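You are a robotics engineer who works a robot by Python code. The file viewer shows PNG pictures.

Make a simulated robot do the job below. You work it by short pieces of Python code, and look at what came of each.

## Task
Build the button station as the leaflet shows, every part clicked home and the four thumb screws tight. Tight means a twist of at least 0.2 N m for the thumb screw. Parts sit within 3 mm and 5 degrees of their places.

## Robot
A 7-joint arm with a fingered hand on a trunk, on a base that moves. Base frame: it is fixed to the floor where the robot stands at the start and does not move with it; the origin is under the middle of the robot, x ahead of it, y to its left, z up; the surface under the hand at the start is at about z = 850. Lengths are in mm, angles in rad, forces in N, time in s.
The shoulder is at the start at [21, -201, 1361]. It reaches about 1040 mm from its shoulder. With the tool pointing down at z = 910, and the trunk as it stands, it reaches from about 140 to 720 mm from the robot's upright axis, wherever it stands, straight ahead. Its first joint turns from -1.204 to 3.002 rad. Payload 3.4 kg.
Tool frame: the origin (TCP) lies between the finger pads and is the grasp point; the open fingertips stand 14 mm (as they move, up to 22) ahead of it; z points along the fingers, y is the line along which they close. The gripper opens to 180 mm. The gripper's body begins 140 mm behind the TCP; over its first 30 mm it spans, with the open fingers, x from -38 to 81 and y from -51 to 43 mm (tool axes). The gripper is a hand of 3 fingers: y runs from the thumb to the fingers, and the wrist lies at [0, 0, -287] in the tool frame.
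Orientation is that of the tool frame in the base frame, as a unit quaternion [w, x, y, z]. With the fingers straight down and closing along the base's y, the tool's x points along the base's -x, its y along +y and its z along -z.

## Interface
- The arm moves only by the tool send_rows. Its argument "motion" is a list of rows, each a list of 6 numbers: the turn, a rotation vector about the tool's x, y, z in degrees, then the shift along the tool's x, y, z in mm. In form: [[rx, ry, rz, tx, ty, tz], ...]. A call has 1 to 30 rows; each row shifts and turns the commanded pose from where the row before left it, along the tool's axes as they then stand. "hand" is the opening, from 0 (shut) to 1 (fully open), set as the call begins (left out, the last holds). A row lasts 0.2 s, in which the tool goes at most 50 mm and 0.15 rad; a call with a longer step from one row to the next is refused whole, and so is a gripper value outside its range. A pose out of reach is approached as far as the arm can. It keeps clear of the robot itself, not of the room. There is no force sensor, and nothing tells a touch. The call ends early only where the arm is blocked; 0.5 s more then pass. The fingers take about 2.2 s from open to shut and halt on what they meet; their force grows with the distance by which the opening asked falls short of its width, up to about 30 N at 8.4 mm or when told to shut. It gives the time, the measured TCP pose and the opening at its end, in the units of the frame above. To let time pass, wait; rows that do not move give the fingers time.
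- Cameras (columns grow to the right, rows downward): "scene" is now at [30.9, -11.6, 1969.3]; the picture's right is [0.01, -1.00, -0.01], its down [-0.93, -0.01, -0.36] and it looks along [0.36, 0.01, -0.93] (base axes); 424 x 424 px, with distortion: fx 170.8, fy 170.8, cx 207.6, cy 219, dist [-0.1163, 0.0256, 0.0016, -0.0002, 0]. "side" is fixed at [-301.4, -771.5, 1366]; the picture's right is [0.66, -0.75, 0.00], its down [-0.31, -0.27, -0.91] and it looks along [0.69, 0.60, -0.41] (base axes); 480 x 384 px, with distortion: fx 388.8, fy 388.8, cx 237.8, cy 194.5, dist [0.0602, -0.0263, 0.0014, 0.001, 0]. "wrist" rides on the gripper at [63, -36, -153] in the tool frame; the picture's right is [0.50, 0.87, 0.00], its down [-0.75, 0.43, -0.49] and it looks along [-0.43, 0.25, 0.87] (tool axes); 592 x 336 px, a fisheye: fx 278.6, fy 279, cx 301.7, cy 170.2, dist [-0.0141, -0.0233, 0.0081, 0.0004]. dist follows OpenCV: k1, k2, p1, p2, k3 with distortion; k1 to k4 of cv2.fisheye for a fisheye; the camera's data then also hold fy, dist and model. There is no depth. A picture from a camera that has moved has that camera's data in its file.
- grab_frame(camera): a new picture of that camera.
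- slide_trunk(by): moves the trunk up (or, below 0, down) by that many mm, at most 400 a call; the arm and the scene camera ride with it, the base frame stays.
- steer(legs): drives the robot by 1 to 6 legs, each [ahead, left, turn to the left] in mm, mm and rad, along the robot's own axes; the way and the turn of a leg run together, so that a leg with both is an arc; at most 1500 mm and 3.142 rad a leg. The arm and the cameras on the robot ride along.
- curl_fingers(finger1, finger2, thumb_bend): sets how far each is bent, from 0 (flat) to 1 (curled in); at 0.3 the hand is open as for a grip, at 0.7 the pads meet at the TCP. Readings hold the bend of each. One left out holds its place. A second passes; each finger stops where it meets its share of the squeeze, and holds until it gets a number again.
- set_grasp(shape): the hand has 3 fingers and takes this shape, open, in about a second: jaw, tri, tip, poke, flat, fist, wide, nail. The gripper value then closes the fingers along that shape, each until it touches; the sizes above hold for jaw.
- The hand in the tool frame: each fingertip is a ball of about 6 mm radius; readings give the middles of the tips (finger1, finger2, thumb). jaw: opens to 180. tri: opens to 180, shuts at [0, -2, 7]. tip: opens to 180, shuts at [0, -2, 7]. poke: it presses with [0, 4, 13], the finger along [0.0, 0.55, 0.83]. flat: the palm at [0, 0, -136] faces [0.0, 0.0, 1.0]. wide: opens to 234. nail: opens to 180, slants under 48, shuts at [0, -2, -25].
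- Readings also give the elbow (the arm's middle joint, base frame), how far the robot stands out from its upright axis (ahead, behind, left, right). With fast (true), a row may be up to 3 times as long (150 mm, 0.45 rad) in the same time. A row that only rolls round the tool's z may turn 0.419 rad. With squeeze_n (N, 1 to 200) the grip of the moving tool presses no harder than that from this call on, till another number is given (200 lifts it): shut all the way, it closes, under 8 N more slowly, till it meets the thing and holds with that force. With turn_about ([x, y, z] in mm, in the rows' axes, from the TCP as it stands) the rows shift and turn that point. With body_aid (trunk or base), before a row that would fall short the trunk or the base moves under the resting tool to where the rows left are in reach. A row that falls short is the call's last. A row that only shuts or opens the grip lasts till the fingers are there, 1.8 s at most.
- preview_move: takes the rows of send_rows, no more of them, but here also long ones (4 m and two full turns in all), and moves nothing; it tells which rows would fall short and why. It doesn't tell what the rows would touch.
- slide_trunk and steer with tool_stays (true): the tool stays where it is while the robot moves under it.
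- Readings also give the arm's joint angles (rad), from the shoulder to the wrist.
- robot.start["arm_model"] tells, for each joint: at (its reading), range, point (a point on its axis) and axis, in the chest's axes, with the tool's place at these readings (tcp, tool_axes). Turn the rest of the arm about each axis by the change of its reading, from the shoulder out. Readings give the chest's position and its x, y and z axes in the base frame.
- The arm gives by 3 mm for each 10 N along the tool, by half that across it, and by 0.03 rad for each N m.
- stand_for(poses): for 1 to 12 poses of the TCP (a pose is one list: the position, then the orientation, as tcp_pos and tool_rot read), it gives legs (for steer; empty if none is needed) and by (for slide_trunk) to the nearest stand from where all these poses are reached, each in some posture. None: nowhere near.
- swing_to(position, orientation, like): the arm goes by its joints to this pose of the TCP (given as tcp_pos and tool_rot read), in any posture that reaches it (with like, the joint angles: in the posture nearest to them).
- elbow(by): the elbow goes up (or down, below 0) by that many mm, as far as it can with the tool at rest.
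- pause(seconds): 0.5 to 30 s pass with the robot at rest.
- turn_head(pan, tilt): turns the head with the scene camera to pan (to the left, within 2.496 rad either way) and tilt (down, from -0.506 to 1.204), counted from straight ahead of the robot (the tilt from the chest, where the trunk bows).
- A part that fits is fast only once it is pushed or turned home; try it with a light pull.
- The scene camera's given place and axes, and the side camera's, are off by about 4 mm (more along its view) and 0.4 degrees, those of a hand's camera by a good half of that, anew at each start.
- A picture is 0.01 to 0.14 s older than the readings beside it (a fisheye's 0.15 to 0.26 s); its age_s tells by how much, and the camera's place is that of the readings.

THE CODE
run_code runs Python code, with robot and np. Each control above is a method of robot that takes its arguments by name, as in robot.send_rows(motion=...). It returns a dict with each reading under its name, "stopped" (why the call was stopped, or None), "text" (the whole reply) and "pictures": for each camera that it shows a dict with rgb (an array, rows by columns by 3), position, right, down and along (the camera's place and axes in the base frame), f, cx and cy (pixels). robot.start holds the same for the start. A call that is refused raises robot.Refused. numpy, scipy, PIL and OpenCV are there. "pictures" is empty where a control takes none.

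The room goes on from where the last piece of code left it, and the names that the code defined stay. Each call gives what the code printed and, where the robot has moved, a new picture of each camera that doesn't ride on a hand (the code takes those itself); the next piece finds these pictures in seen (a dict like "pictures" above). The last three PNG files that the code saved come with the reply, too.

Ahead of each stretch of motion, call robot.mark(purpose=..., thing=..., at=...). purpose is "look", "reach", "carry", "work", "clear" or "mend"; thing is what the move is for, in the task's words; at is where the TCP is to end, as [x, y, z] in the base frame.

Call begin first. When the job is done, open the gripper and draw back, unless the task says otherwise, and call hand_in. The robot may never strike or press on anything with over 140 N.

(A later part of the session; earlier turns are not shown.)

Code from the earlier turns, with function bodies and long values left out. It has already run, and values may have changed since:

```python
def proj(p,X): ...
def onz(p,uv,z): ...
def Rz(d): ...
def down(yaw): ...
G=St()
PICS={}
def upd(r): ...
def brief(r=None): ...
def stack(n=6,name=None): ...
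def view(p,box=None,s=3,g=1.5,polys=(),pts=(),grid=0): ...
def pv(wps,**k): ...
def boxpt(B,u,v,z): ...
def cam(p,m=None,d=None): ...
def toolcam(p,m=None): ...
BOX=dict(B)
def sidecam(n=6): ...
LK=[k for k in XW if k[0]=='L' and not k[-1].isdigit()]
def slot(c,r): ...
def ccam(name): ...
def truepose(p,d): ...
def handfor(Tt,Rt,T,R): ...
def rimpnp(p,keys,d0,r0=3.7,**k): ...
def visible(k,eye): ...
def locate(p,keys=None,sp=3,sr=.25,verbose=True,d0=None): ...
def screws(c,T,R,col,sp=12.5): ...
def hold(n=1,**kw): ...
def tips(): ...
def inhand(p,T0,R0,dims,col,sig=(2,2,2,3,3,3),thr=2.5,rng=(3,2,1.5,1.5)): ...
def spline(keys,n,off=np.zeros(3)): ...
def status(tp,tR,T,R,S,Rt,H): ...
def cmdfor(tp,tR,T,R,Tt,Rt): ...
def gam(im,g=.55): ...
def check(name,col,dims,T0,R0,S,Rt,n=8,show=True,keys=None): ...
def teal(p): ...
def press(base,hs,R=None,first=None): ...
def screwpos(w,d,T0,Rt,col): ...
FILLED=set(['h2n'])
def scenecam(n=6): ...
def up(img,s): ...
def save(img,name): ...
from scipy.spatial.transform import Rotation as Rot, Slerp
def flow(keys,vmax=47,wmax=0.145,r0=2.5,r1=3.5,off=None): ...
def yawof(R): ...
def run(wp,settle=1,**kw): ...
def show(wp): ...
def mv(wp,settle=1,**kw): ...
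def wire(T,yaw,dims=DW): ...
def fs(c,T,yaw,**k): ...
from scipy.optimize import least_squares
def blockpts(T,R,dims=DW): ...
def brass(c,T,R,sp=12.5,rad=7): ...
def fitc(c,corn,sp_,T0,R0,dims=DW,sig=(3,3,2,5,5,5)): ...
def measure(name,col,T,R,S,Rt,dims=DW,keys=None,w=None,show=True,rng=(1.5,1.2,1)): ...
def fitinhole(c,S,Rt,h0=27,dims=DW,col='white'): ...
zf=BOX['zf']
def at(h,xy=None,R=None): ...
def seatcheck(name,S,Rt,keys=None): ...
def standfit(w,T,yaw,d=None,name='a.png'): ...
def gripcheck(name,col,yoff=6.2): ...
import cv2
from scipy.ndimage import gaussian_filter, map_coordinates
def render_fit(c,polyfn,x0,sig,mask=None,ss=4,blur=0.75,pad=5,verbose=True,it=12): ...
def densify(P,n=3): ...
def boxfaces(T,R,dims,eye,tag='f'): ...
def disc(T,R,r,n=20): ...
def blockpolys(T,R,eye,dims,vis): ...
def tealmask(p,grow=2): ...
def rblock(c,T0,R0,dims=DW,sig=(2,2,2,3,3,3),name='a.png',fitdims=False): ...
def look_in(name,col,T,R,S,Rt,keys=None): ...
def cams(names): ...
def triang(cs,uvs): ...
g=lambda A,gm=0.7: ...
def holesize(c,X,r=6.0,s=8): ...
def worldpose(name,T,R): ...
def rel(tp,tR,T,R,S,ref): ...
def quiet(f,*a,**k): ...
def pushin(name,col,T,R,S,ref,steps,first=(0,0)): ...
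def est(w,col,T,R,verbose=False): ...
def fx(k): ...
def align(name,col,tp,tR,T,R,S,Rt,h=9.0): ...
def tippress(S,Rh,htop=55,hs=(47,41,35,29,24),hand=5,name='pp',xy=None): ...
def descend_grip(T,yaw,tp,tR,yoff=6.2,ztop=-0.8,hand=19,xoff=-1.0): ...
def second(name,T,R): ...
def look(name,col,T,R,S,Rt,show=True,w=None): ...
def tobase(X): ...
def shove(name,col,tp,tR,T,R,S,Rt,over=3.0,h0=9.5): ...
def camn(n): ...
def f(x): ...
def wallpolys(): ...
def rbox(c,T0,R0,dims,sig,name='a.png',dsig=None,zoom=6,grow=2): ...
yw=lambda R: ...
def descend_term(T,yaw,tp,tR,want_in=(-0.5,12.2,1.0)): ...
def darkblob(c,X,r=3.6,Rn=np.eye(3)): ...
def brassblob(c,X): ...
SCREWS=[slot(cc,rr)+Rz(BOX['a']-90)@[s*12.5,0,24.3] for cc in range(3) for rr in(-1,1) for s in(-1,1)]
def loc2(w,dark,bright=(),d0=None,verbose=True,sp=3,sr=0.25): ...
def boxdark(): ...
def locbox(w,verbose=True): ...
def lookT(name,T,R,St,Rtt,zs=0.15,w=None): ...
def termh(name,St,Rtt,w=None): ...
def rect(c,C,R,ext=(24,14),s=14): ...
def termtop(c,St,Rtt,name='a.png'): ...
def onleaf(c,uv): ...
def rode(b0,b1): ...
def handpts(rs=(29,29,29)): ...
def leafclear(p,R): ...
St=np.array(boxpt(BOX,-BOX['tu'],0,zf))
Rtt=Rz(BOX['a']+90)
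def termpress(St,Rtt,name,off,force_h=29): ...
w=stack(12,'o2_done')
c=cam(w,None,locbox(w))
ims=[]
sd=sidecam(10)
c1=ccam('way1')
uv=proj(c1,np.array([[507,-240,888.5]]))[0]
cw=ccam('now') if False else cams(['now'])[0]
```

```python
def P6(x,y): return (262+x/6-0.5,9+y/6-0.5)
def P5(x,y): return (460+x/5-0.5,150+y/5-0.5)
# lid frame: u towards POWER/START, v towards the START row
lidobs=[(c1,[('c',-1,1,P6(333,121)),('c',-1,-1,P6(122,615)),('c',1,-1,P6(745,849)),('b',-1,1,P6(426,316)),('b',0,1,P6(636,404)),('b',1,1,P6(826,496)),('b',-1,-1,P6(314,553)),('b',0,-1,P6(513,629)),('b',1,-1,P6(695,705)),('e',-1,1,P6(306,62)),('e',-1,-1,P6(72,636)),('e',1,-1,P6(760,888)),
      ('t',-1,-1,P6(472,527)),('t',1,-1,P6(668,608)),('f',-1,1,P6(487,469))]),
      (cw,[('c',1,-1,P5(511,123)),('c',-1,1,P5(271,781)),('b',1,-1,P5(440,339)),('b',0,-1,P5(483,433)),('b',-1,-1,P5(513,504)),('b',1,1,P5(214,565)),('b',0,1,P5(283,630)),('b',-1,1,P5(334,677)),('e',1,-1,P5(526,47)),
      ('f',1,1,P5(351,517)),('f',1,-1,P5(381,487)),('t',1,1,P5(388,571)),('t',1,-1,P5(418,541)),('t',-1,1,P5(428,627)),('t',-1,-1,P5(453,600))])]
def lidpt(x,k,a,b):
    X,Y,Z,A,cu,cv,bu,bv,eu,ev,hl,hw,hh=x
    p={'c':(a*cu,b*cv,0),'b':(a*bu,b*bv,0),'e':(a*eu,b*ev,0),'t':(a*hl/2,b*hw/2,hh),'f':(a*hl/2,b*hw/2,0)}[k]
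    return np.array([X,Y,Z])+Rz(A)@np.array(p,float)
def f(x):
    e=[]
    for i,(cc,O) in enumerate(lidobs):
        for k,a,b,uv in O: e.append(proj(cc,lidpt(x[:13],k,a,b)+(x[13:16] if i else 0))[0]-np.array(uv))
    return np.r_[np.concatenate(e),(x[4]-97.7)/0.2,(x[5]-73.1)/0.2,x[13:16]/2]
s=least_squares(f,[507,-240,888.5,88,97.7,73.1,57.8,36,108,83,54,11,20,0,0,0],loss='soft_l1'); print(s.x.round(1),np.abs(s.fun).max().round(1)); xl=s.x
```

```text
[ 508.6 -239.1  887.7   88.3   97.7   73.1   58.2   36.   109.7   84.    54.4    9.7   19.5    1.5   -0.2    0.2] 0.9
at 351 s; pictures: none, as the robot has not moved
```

```python
LID=dict(cu=97.7,cv=73.1,bu=58.0,bv=36.0,eu=109.7,ev=84.0,hl=54.4,hw=9.8,hh=19.6)
Tl=xl[:3].copy(); al=float(xl[3]); Rg=down(al); hv=Tl+2.1*Rg[:,1]; hv[2]=932
robot.mark(purpose='reach',thing='lid',at=[float(hv[0]),float(hv[1]),904])
p0=G.p.copy();R0=G.R.copy()
keys=[(p0,R0),(np.array([335,45,952.]),down(-58)),(np.array([420,-100,958.]),down(10)),(hv+[-10,16,20],down(al-10)),(hv+[0,0,6],Rg),(hv,Rg)]
wp=flow(keys,r0=1.5); print(len(wp)); t=pv(wp,v=50,w=0.15)
if 'every row' in t:
    mv(wp,settle=2,hand=29/180,squeeze_n=7); tips()
    w=stack(10,'lid_hover'); save(up(w['rgb'],2.4),'w.png')
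```

```text
24
24 every row is in reach
fingertips at the last pose, as now bent (base frame): [[490.0, -262.0, 926.0], [492.0, -212.0, 924.0], [534.0, -238.0, 926.0]]
t 356.2 stop None tcp [ 503.4 -236.7  931.6] err [-3.08  2.34 -0.4 ] rot err deg [-0.08 -0.08 -0.07] w 29.0 q [ 1.28  0.88 -1.71  1.73  1.32 -1.25 -2.2 ]
t 356.2 w 29.0 tips [[18.0, 9.6, 8.5], [-17.5, 11.3, 8.2], [0.3, -21.4, 6.8]]
at 356 s; pictures: scene, side, w.png
```

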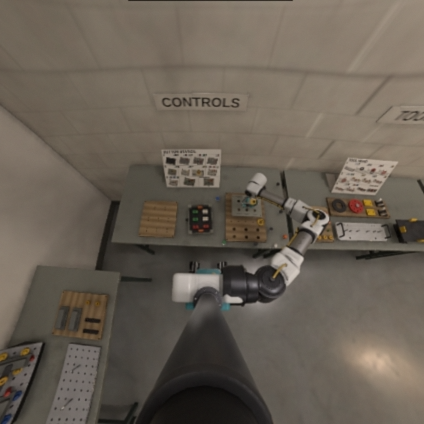

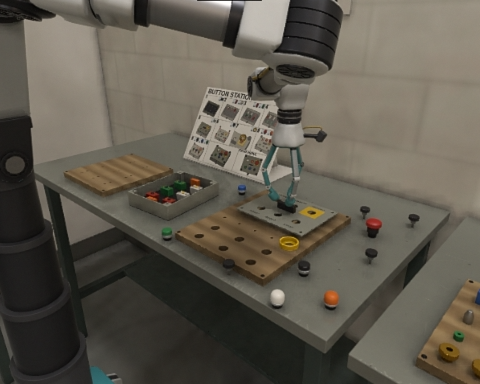

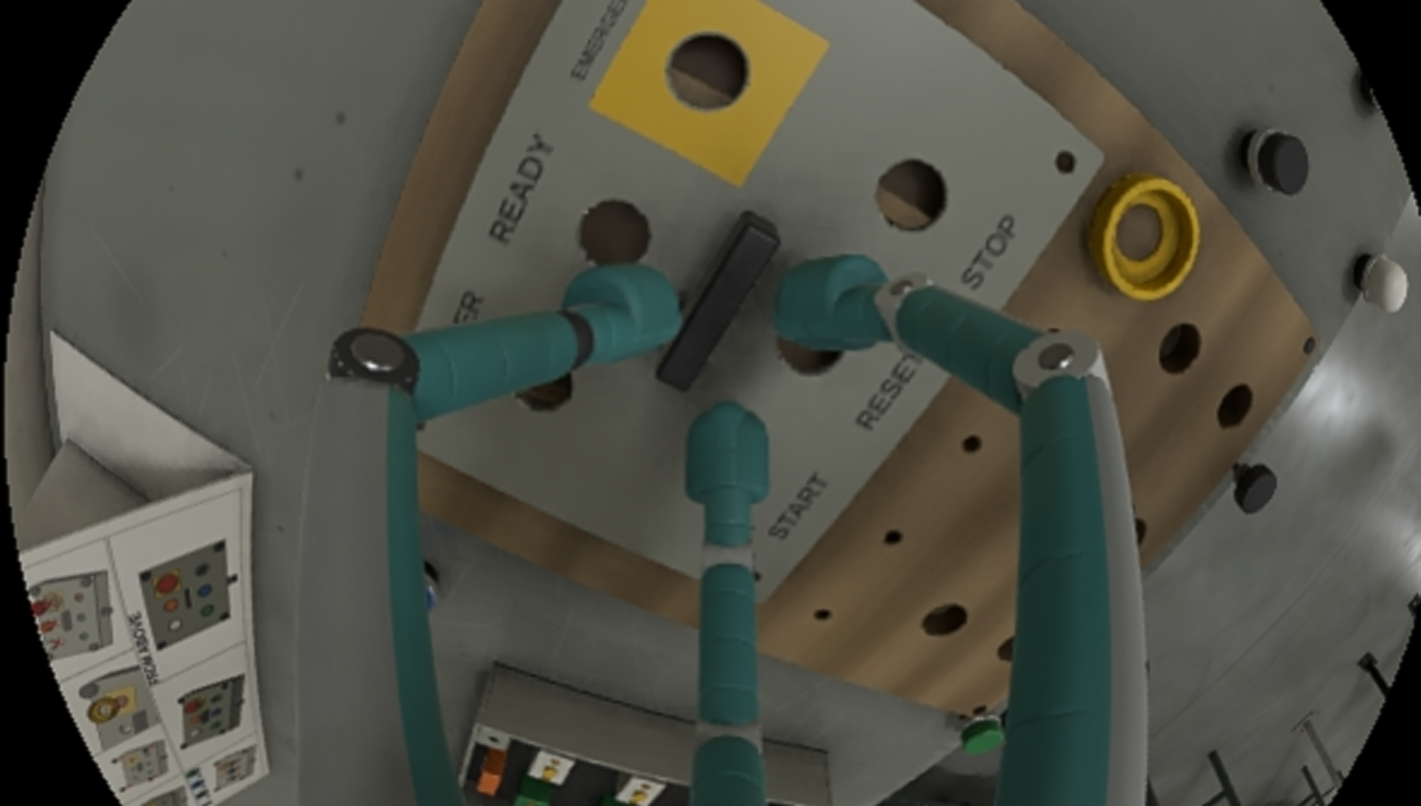

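```python
def cedge(c,model,x0,sig,rng=(4,2.5,1.5,1.2),thr=5,mask=None,verbose=True):
    """colour edge fit. model(x)->(points,tangents)"""
    img=np.stack([gaussian_filter(c['rgb'][...,j].astype(float),0.5) for j in range(3)],-1); H_,W_=img.shape[:2]
    mask=tealmask(c,3) if mask is None else mask
    x=np.array(x0,float); x0=np.array(x0,float); sig=np.array(sig,float)
    for r in rng:
        P,Tn=model(x); uv=proj(c,P); t=proj(c,P+0.1*Tn)-uv; t/=np.linalg.norm(t,axis=1)[:,None]+1e-12; n=np.c_[-t[:,1],t[:,0]]
        ok=(uv[:,0]>5)&(uv[:,0]<W_-6)&(uv[:,1]>5)&(uv[:,1]<H_-6)
        ok[ok]&=~mask[np.round(uv[ok,1]).astype(int),np.round(uv[ok,0]).astype(int)]
        ss=np.arange(-r-0.5,r+0.51,0.1); Q=uv[:,None]+ss[None,:,None]*n[:,None]
        V=np.stack([sum(map_coordinates(img[...,j],[Q[...,1]+k*t[:,1,None],Q[...,0]+k*t[:,0,None]],order=1,mode='nearest') for k in(-.7,0,.7))/3 for j in range(3)],-1)
        Dv=(V[:,10:]-V[:,:-10]); g=np.sqrt((Dv.mean(-1))**2+0.15*((Dv-Dv.mean(-1,keepdims=True))**2).sum(-1)); sm=ss[5:-5]
        g=gaussian_filter(g,(0,2.5)); i=g.argmax(1); gm=g.max(1); ok&=(gm>thr)&(i>0)&(i<len(sm)-1)
        tgt=uv+sm[i][:,None]*n
        f=lambda y:np.r_[((proj(c,model(y)[0])-tgt)*n).sum(1)[ok]/0.35,(y-x0)/sig]
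        s=least_squares(f,x,loss='cauchy'); x=s.x
    e=s.fun[:ok.sum()]*0.35; J=s.jac
    if verbose: print('cedge',x.round(2),'sd',np.sqrt(np.diag(np.linalg.pinv(J.T@J))).round(2),'n',ok.sum(),'/',len(ok),'med',np.median(np.abs(e)).round(2))
    return x,tgt[ok]
def ring(C,r,n=24,a0=0,a1=360):
    t=np.radians(a0+(a1-a0)*(np.arange(n)+0.5)/n); return np.array(C,float)+np.c_[np.cos(t),np.sin(t),0*t]*r,np.c_[-np.sin(t),np.cos(t),0*t]
def line(A,B,n=12,m=0.08):
    A=np.array(A,float);B=np.array(B,float); t=np.linspace(m,1-m,n); return A+t[:,None]*(B-A),np.tile((B-A)/np.linalg.norm(B-A),(n,1))
def join(L): return np.vstack([l[0] for l in L]),np.vstack([l[1] for l in L])
def quad(C,a,b,n=12): 
    C=np.array(C,float); K=[C+[i*a,j*b,0] for i,j in((1,1),(-1,1),(-1,-1),(1,-1))]; return [line(K[i],K[(i+1)%4],n) for i in range(4)]
def lidmodel(p,skip=()):
    L=[ring((i*p['bu'],j*p['bv'],0),p['br']) for i in(-1,0,1) for j in(-1,1) if (i,j) not in skip]+[ring((i*p['cu'],j*p['cv'],0),p['cr'],12) for i in(-1,1) for j in(-1,1) if ('c',i,j) not in skip]
    L+=quad((-p['bu'],-p['bv'],0),p['ys'],p['ys'])+quad((0,0,0),p['eu'],p['ev'],20)
    return join(L)
LID.update(br=11.2,cr=3.3,ys=23.5)
def place(M,T,R): return M[0]@R.T+T,M[1]@R.T
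def fitlid(c,T0,R0,sig=(3,3,2,1,1,2),free=(),skip=(),rng=(5,3,2,1.5,1.2),name='a.png',mask=None):
    def pose(x): return T0+x[:3],R0@Rot.from_rotvec(x[3:6],degrees=True).as_matrix()
    def model(x): 
        p=dict(LID); p.update({k:LID[k]+x[6+i] for i,k in enumerate(free)}); return place(lidmodel(p,skip),*pose(x))
    x,E=cedge(c,model,np.zeros(6+len(free)),list(sig)+[1]*len(free),rng=rng,mask=mask)
    if name: 
        I=up((255*(np.clip(c['rgb'],0,255)/255.)**0.65).astype(np.float32),2.4); I=np.clip(I,0,255).astype(np.uint8).copy()
        for u in proj(c,model(x)[0]): cv2.circle(I,(int(round((u[0]+.5)*2.4-.5)),int(round((u[1]+.5)*2.4-.5))),1,(0,255,255),-1)
        save(I,name)
    return (*pose(x),{k:round(LID[k]+x[6+i],2) for i,k in enumerate(free)})
d=np.array([0.5,-2,2,0,0,-0.2]); c=cam(w,None,d); tp,tR=truepose(w,d)
print(onz(c,np.array([707/2.4,71/2.4]),887.7),lidpt(xl[:13],'b',-1,-1),onz(c,np.array([911/2.4,194/2.4]),887.7),lidpt(xl[:13],'b',-1,1))
Tl1,Rl1,fr=fitlid(c,Tl,Rz(al),free=('br','cr','ys','eu','ev','bu','bv')); print(Tl1,yw(Rl1),fr,tR.T@(Tl1-tp),Rot.from_matrix(Rl1).as_rotvec(degrees=True))
```

```text
[ 543.57 -299.27  887.7 ] [ 542.79 -298.36  887.71] [ 472.29 -297.13  887.7 ] [ 470.88 -296.21  887.71]
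cedge [ 1.37 -1.36 -0.33  0.19 -0.22 -0.32  0.14  0.31  2.34 -0.32  0.46 -0.35 -0.1 ] sd [0.08 0.12 0.29 0.14 0.1  0.04 0.05 0.13 0.07 0.2  0.14 0.12 0.08] n 186 / 320 med 0.11
[ 509.94 -240.47  887.39] 87.9661514823248 {'br': np.float64(11.34), 'cr': np.float64(3.61), 'ys': np.float64(25.84), 'eu': np.float64(109.38), 'ev': np.float64(84.46), 'bu': np.float64(57.65), 'bv': np.float64(35.9)} [ 1.56 -4.59 45.41] [ 0.32 -0.02 87.97]
at 356 s; pictures: a.png
```

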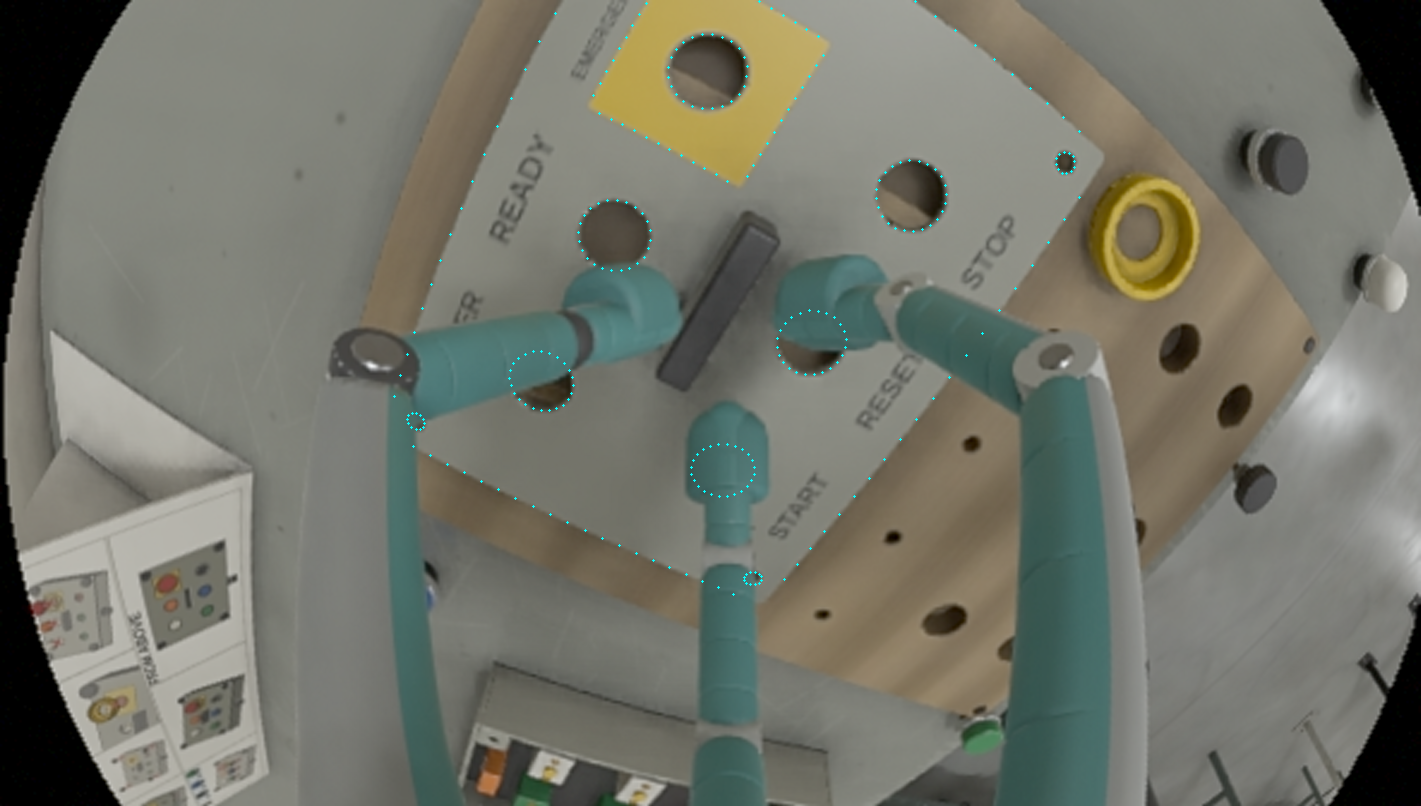

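```python
LID.update(br=11.35,cr=3.6,ys=25.85,eu=109.4,ev=84.5,bu=57.8,bv=36.0)
dy=(yw(Rl1)-yawof(tR)+90)%180-90; Rn=Rz(dy)@G.R; tRn=Rz(dy)@tR
q=G.p+(Tl1-tRn@np.array([-0.7,-2.1,16.8])-tp); print(q-G.p,dy)
mv(flow([(G.p,G.R),(q+[0,0,15],Rn),(q,Rn)],vmax=11,r0=1,r1=1.5),settle=0)
hold(1,hand=4/180,squeeze_n=7); tips()
hold(2,squeeze_n=20); tips()
RLT=np.array([[-1.,0,0],[0,1,0],[0,0,-1]])   # lid axes in the tool
w=stack(10,'lid_grip'); Tli,Rli,_=fitlid(toolcam(w),np.array([-0.7,-2.1,16.8]),RLT); print(Tli,Rot.from_matrix(RLT.T@Rli).as_rotvec(degrees=True))
```

```text
[  2.39  -2.36 -28.61] -0.1286909394128628
t 357.5 stop None tcp [ 507.4 -239.9  902.3] err [-1.46  1.5  -1.09] rot err deg [-0.08 -0.08  0.06] w 29.0 q [ 1.25  0.85 -1.73  1.66  1.3  -1.2  -2.22]
t 359.4 w 14.1 tips [[5.3, 7.2, 6.7], [-7.9, 7.1, 4.9], [0.1, -12.8, 7.9]]
t 360.3 w 13.8 tips [[4.5, 5.1, 5.2], [-6.2, 5.6, 4.6], [-0.3, -14.4, 6.8]]
cedge [-0.94 -1.68 -0.66 -0.04 -0.21 -0.94] sd [0.05 0.05 0.09 0.11 0.06 0.04] n 192 / 320 med 0.19
[-1.64 -3.78 16.14] [-0.04 -0.21 -0.94]
at 360 s; pictures: scene, side, a.png
```

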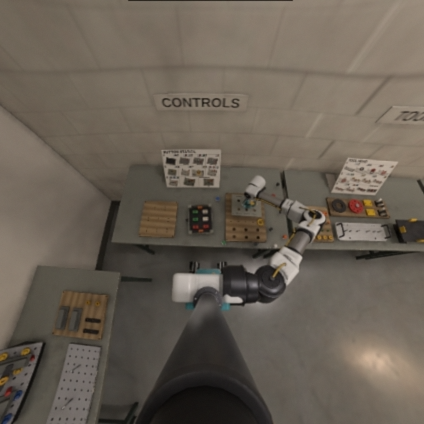

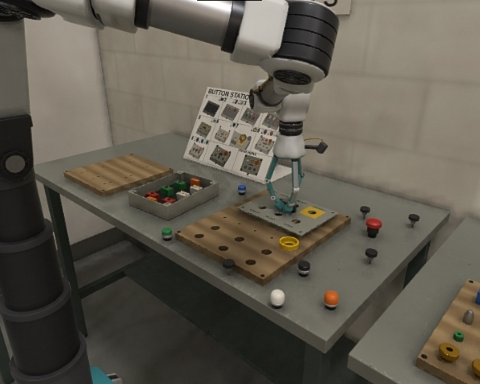

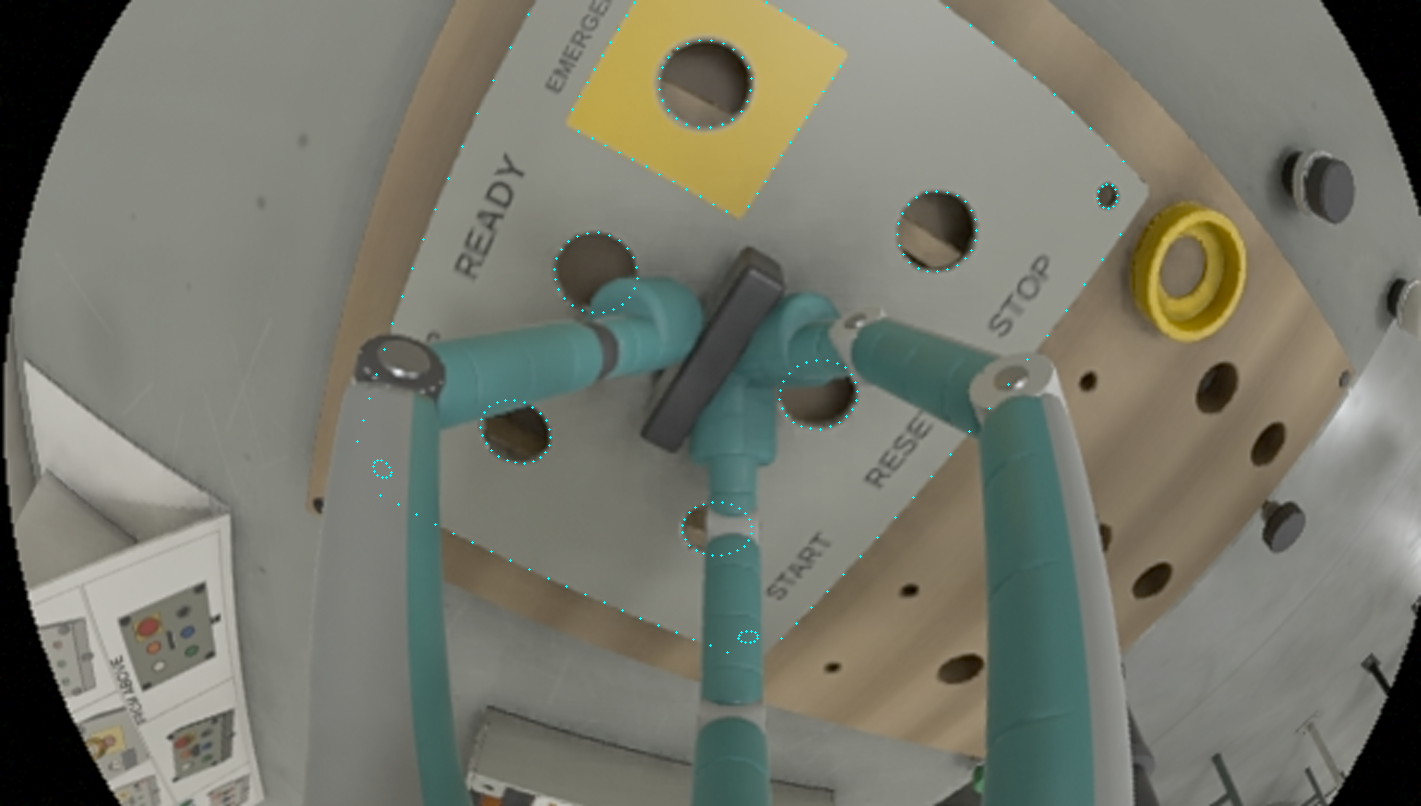

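```python
import inspect
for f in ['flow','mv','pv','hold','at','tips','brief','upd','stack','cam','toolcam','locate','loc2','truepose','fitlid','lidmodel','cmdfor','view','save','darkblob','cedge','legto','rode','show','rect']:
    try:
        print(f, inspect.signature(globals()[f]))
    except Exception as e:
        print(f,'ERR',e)
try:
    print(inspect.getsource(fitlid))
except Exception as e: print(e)
print(G.p, yawof(G.R))
print(LID, BOX)
print(LK)
print(SCREWS)
print(list(PICS.keys())[-10:])
print({k:v for k,v in G.r.items() if k not in ('pictures','text')})
```

```text
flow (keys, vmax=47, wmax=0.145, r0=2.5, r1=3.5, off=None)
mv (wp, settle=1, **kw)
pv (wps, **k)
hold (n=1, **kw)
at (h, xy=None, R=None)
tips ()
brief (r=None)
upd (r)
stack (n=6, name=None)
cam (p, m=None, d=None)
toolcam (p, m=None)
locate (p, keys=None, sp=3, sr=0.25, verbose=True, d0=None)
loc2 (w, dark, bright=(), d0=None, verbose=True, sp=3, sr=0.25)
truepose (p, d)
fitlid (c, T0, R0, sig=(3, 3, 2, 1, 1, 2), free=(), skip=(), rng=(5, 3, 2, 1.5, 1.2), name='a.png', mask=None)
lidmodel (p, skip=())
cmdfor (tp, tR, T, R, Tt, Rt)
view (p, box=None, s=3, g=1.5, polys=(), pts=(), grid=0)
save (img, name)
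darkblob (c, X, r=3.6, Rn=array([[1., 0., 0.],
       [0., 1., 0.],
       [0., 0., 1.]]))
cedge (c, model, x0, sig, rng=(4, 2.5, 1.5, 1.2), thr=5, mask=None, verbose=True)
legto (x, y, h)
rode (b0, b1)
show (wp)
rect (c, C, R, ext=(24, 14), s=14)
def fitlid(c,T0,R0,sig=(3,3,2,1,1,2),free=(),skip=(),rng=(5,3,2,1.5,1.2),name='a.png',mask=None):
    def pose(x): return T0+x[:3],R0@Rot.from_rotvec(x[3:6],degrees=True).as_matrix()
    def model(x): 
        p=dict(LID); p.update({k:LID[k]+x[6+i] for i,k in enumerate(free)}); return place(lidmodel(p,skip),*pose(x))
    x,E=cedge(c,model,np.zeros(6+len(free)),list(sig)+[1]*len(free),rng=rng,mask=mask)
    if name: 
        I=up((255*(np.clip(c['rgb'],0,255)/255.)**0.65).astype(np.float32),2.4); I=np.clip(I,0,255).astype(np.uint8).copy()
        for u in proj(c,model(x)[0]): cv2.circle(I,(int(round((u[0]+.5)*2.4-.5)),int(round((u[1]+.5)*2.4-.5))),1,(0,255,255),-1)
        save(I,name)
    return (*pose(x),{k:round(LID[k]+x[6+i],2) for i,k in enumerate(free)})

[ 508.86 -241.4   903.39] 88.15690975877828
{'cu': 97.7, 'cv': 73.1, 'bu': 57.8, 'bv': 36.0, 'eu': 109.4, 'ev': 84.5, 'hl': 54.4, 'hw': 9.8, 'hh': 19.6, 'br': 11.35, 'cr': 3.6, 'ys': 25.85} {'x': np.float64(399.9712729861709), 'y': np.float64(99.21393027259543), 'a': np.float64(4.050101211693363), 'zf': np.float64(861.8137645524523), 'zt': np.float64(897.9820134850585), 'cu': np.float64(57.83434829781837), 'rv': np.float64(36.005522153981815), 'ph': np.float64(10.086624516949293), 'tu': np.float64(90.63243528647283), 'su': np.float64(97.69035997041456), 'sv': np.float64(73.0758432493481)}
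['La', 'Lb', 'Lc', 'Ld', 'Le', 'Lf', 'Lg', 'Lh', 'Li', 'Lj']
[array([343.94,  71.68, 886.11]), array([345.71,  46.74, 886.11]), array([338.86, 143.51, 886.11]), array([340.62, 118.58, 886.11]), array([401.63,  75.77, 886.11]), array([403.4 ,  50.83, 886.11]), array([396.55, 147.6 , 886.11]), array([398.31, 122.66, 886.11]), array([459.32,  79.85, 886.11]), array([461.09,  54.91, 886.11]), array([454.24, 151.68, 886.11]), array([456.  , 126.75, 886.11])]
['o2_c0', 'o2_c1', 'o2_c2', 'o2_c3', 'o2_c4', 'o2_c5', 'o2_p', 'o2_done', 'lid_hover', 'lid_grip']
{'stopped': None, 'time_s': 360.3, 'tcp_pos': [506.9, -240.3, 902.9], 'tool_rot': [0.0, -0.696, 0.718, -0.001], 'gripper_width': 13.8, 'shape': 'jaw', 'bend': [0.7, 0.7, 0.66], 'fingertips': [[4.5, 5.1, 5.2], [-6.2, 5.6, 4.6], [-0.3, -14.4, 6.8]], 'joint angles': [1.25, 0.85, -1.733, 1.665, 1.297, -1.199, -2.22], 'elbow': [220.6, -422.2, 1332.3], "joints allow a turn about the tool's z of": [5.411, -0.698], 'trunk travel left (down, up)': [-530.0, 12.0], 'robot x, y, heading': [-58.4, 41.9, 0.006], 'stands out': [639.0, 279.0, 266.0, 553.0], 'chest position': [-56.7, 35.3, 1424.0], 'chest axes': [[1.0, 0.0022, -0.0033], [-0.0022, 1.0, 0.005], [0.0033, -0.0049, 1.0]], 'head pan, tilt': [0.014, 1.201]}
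at 360 s; pictures: none, as the robot has not moved
```

```python
w=stack(4,'lid_grip2')
save(view(w,s=2.2),'a.png')
s=sidecam(); save(view(s,s=2.5),'b.png')
s=scenecam(); save(view(s,s=2.5),'c.png')
```

```text
at 360 s; pictures: a.png, b.png, c.png
```

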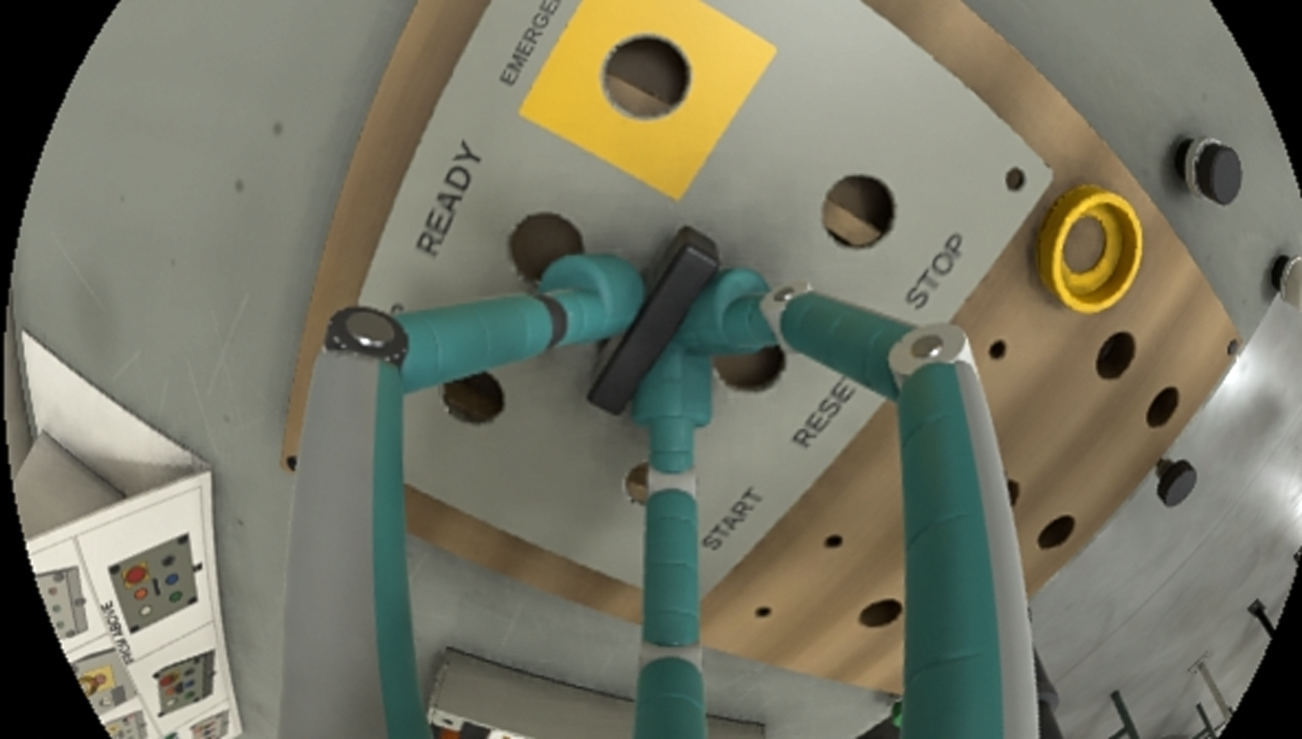

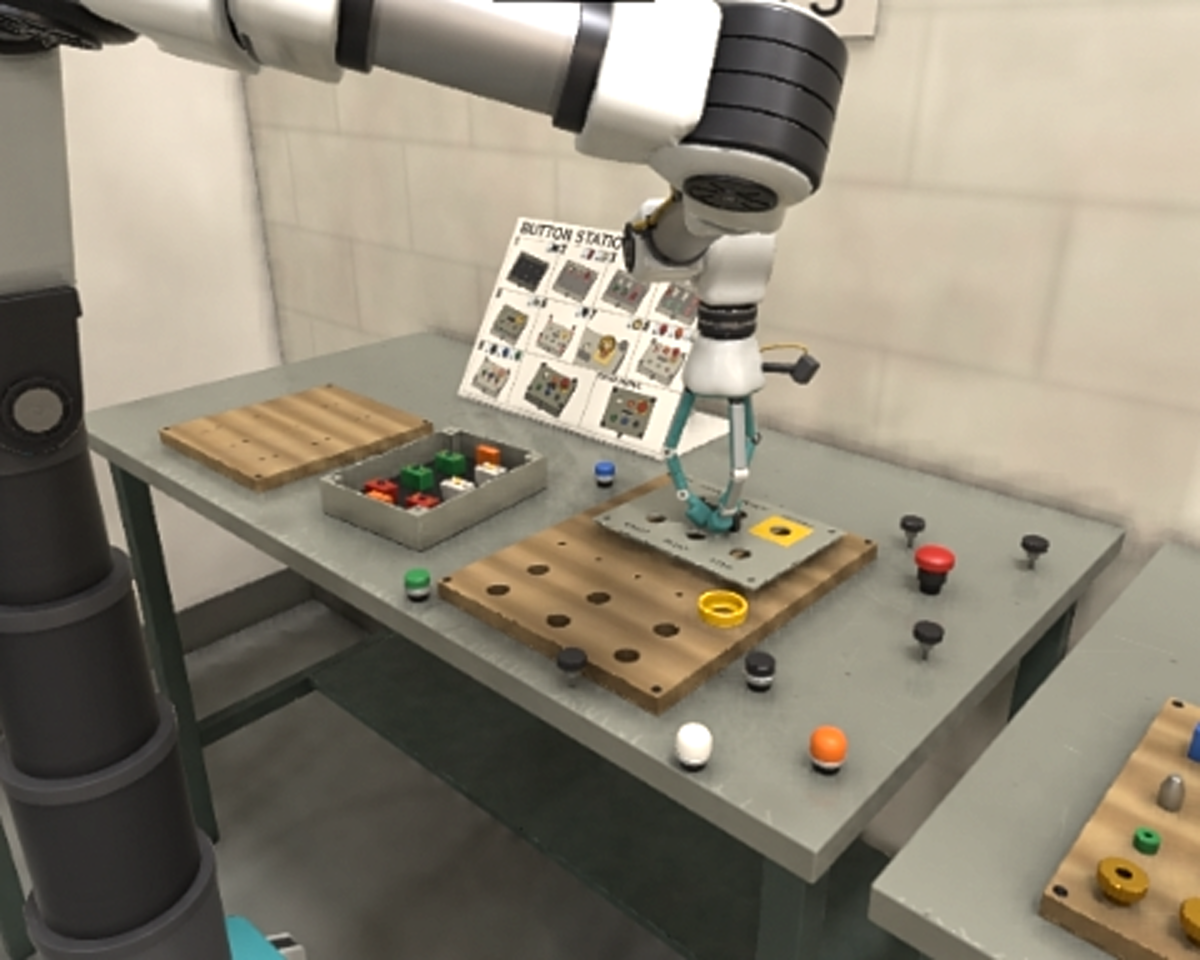

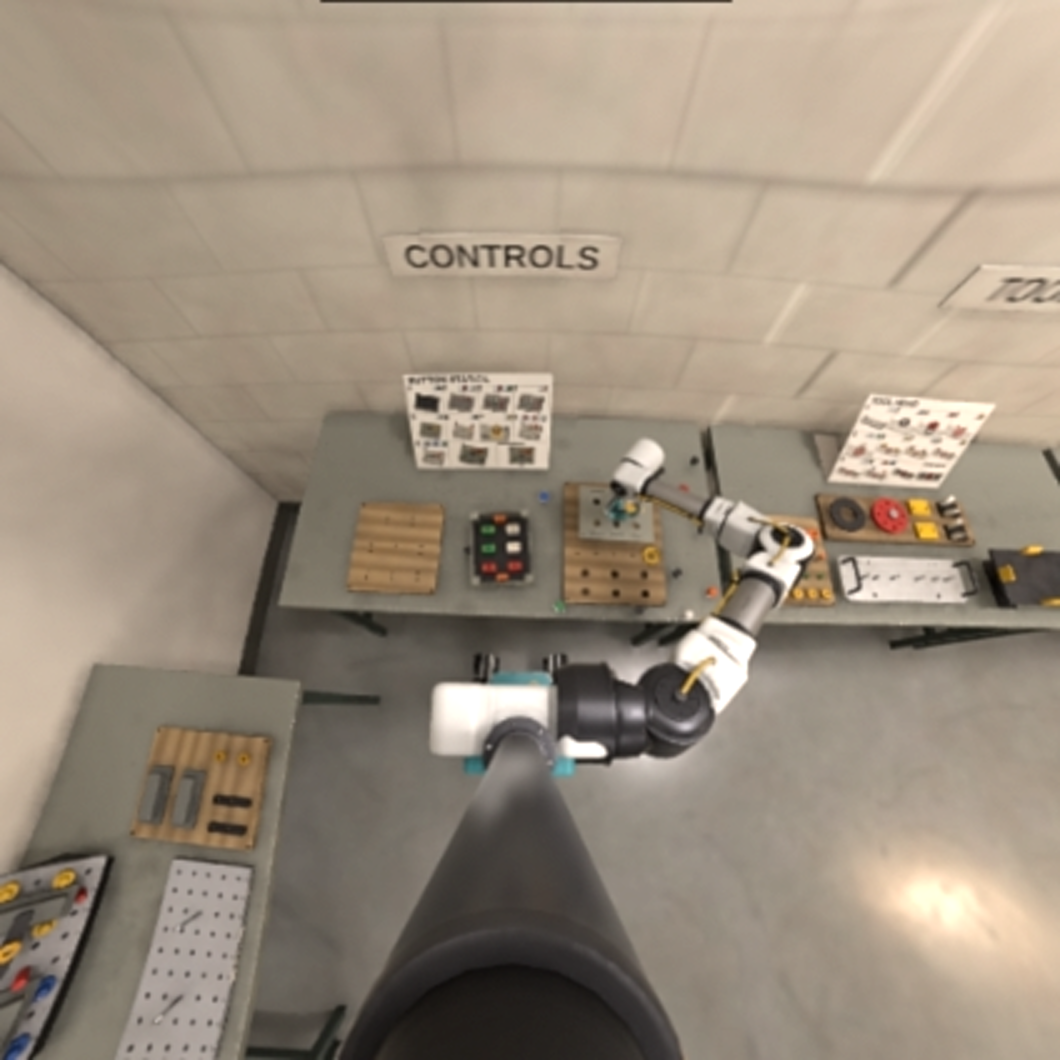

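```python
Rt=Rz(BOX['a']); 
Tt=boxpt(BOX,0,0,930.)
p1,R1=handfor(Tt,Rt,Tli,Rli); print(p1,yawof(R1))
R1=down(yawof(R1))
y0=yawof(G.R); y1=yawof(R1)
keys=[(G.p.copy(),G.R.copy()),(G.p+[0,0,28],G.R.copy()),(np.array([495,-195,968.]),down(y0-12)),(np.array([420,45,972.]),down(y1+10)),(p1+[0,0,10],R1),(p1,R1)]
wp=flow(keys,vmax=34,wmax=0.11,r0=4,r1=4); print(len(wp)); show(wp); pv(wp,v=50,w=0.15)
```

```text
[398.07 102.83 946.15] 4.988392105957388
19
[ 509. -241.  908.] 88.2 0.0
[ 509. -241.  920.] 88.2 0.0
[ 508. -238.  941.] 87.3 0.0
[ 502. -218.  960.] 82.2 0.0
[ 495. -194.  968.] 75.9 0.0
[ 488. -170.  969.] 69.7 0.0
[ 481. -147.  970.] 63.4 0.0
[ 474. -124.  970.] 57.2 0.0
[ 466. -101.  971.] 51.0 0.0
[459. -77. 971.] 44.7 0.0
[452. -53. 971.] 38.5 0.0
[444. -29. 972.] 32.2 0.0
[436.  -4. 972.] 26.0 0.0
[428.  23. 972.] 19.7 0.0
[417.  53. 972.] 13.6 0.0
[407.  80. 967.] 8.8 0.0
[400.  98. 961.] 5.7 0.0
[398. 103. 950.] 5.0 0.0
[398. 103. 946.] 5.0 0.0
19 every row is in reach
fingertips at the last pose, as now bent (base frame): [[392.0, 110.0, 941.0], [402.0, 111.0, 941.0], [398.0, 91.0, 939.0]]
at 360 s; pictures: scene, side
```

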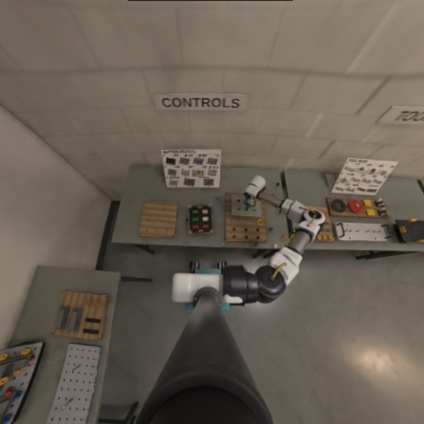

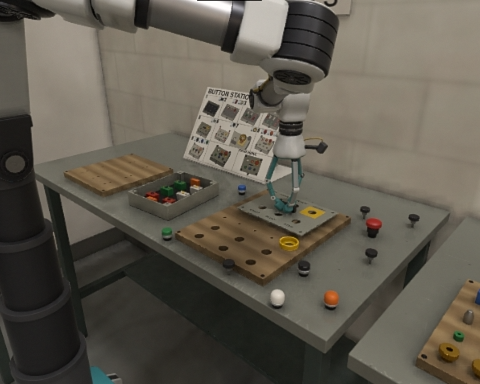

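```python
robot.mark(purpose='carry',thing='lid',at=[398,103,918])
wp=flow([(G.p.copy(),G.R.copy()),(G.p+[0,0,20],G.R.copy()),(G.p+[-1,4,40],down(y0-1))],vmax=20,r0=3,r1=1.5); show(wp)
mv(wp,settle=0); brief(); tips()
w=stack(4,'lid_up')
T_,R_,_=fitlid(toolcam(w),Tli,Rli,sig=(3,3,3,4,4,2)); print(T_, Rot.from_matrix(RLT.T@R_).as_rotvec(degrees=True))
s=sidecam(); save(view(s,(200,150,380,260),s=6),'b.png')
```

```text
[ 509. -241.  906.] 88.2 0.0
[ 509. -241.  913.] 88.2 0.0
[ 509. -241.  925.] 88.1 0.0
[ 508. -239.  939.] 87.5 0.0
[ 508. -237.  943.] 87.2 0.0
t 361.9 stop None tcp [ 506.9 -235.9  945.1] err [-0.96  1.5   1.71] rot err deg [ 0.    0.16 -0.07] w 14.1 q [ 1.3   0.88 -1.7   1.74  1.33 -1.27 -2.18]
t 361.9 stop None tcp [ 506.9 -235.9  945.1] err [-0.96  1.5   1.71] rot err deg [ 0.    0.16 -0.07] w 14.1 q [ 1.3   0.88 -1.7   1.74  1.33 -1.27 -2.18]
t 361.9 w 14.1 tips [[4.4, 4.4, 5.2], [-5.4, 3.6, 4.6], [-0.3, -14.4, 6.8]]
cedge [ 0.07 -0.89  0.06  0.3   0.04 -0.49] sd [0.05 0.06 0.11 0.13 0.11 0.05] n 167 / 320 med 0.21
[-1.57 -4.68 16.2 ] [ 0.26 -0.18 -1.43]
at 362 s; pictures: scene, side, a.png, b.png
```

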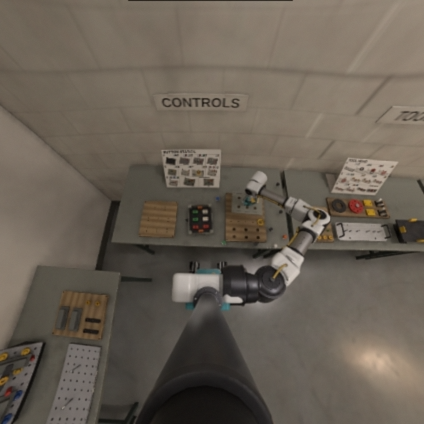

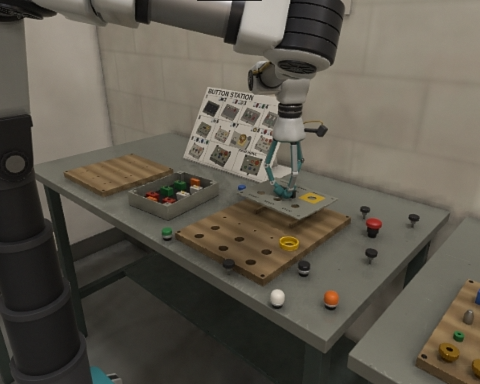

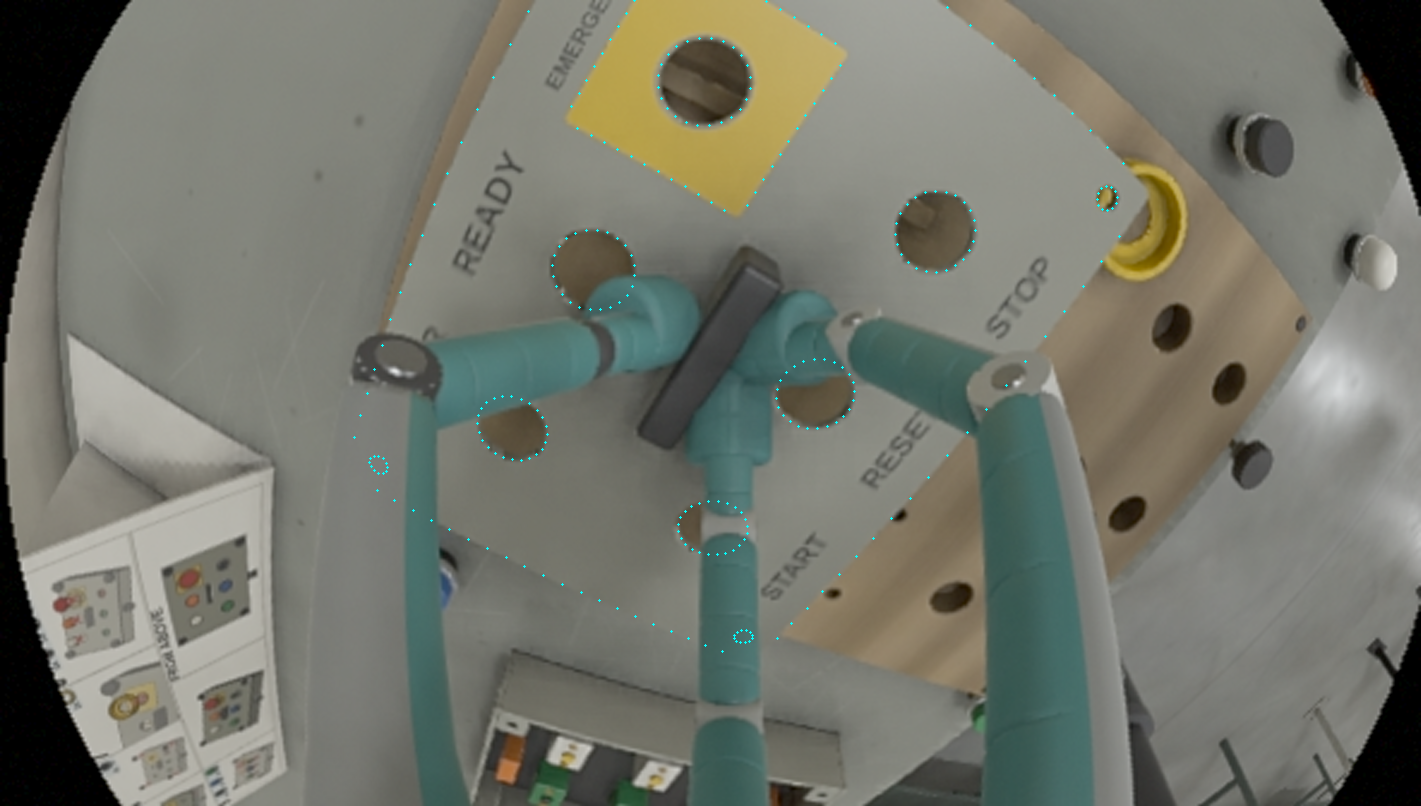

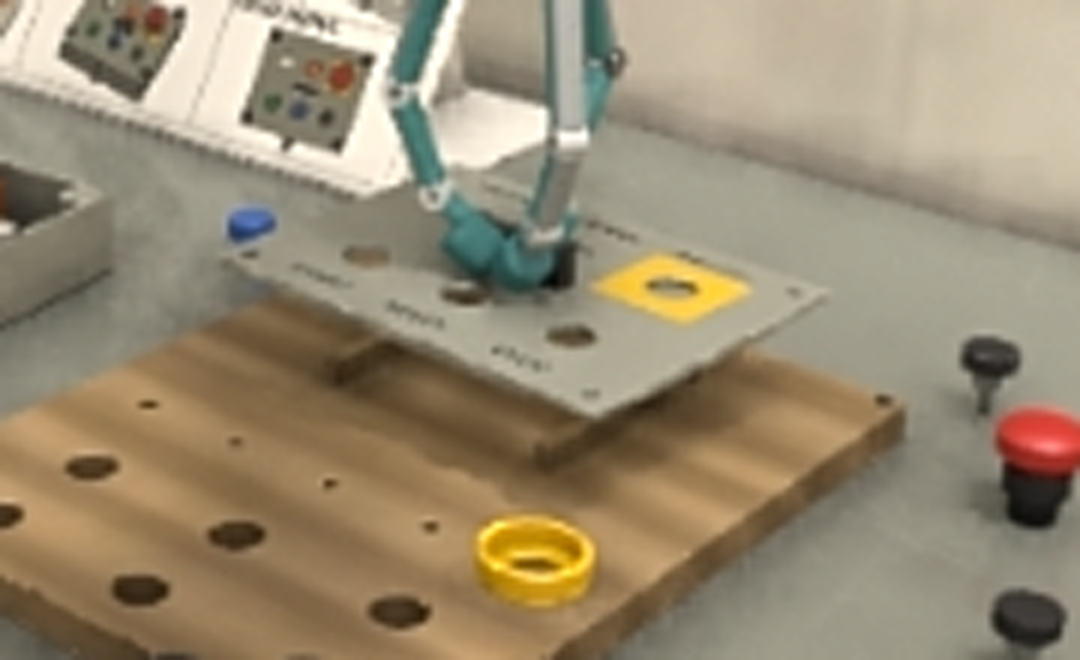

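```python
Tli,Rli=T_,R_
s=sidecam(16); PICS['side_lidup']=s
save(view(s,(230,175,345,230),s=11,g=1.3),'b.png')
print([k for k in PICS])
save(view(PICS['o2_done'],s=2.3),'a.png')
save(view(w,(170,250,400,336),s=6),'c.png')
```

```text
['way1', 'leafA', 'leafB', 'w2_hover', 'W0', 'side', 'w2_pre', 'w2_pre2', 'w2_pre3', 'w2_m1', 'w2_m2', 'w2_m3', 'w2_m4', 'w2_m5', 'w2_m6', 'w2_m7', 'w2_m8', 'w2_m9', 'w2_m10', 'w2_m11', 's_m11', 'w2_m12', 'w2_m13', 'w2_m14', 'w2_r1', 'w2_r2', 'w2_r3', 'w2_r4', 'w2_b1', 'w2_b2', 'w2_b3', 'w2_b4', 'w2_b5', 'w2_b6', 'w2_b7', 'w2_b8', 'w2_b9', 'w2_b10', 'w2_b11', 'w2_b12', 'w2_b13', 'w2_b14', 'w2_b15', 'w2_b16', 'now', 'w1_hover', 'w1_pre', 'w1_grip', 'w1_c1', 'w1_c2', 'w1_c3', 'w1_c4', 'w1_rel', 'w1_press', 'w1_seat', 't0', 't1', 't2', 't3', 't4', 't5', 'p1', 'p2', 'r1_hover', 'r1_grip', 'r1_c1', 'r1_c2', 'r1_c3', 'r1_c4', 'r1_c5', 'r1_c6', 'r1_c7', 'r1_c8', 'r1_c9', 'r1_c10', 'r1_c11', 'w1_d0', 'w1_d1', 'w1_d2', 'w1_d3', 'w1_d4', 'w1_d5', 'w1_d6', 'w1_e0', 'w1_e1', 'w1_e2', 'w1_e3', 'w1_e4', 'w1_f', 'w1_f0', 'w1_g', 'w1_h0', 'w1_i0', 'w1_j', 'w1_k0', 'w1_k1', 'w1_l', 'w1_m', 'w1_n', 'w1_o', 'p3', 'p4', 'p5', 'g2_hover', 'g2_grip', 'g2_c1', 'g2_c2', 'g2_c3', 'g2_c4', 'g2_c5', 'pp', 'g2_after', 'g1_hover', 'g1_grip', 'g1_c1', 'g1_c2', 'g1_c3', 'g1_c4', 'g1_c5', 'g1_d1', 'g1_d2', 'g1_d3', 'r2_hover', 'r2_grip', 'r2_lift', 'r2_c1', 'r2_c2', 'r2_c3', 'r2_c4', 'pp3', 'o1_hover', 'o1_pre', 'o1_grip', 'o1_c1', 'o1_c2', 'o1_c3', 'o1_c4', 'o1_c5', 'o1_c6', 'o1_rel', 'o1_p', 'o1_done', 'o2_hover', 'o2_pre', 'o2_grip', 'o2_up', 'o2_c0', 'o2_c1', 'o2_c2', 'o2_c3', 'o2_c4', 'o2_c5', 'o2_p', 'o2_done', 'lid_hover', 'lid_grip', 'lid_grip2', 'lid_up', 'side_lidup']
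at 362 s; pictures: b.png, a.png, c.png
```

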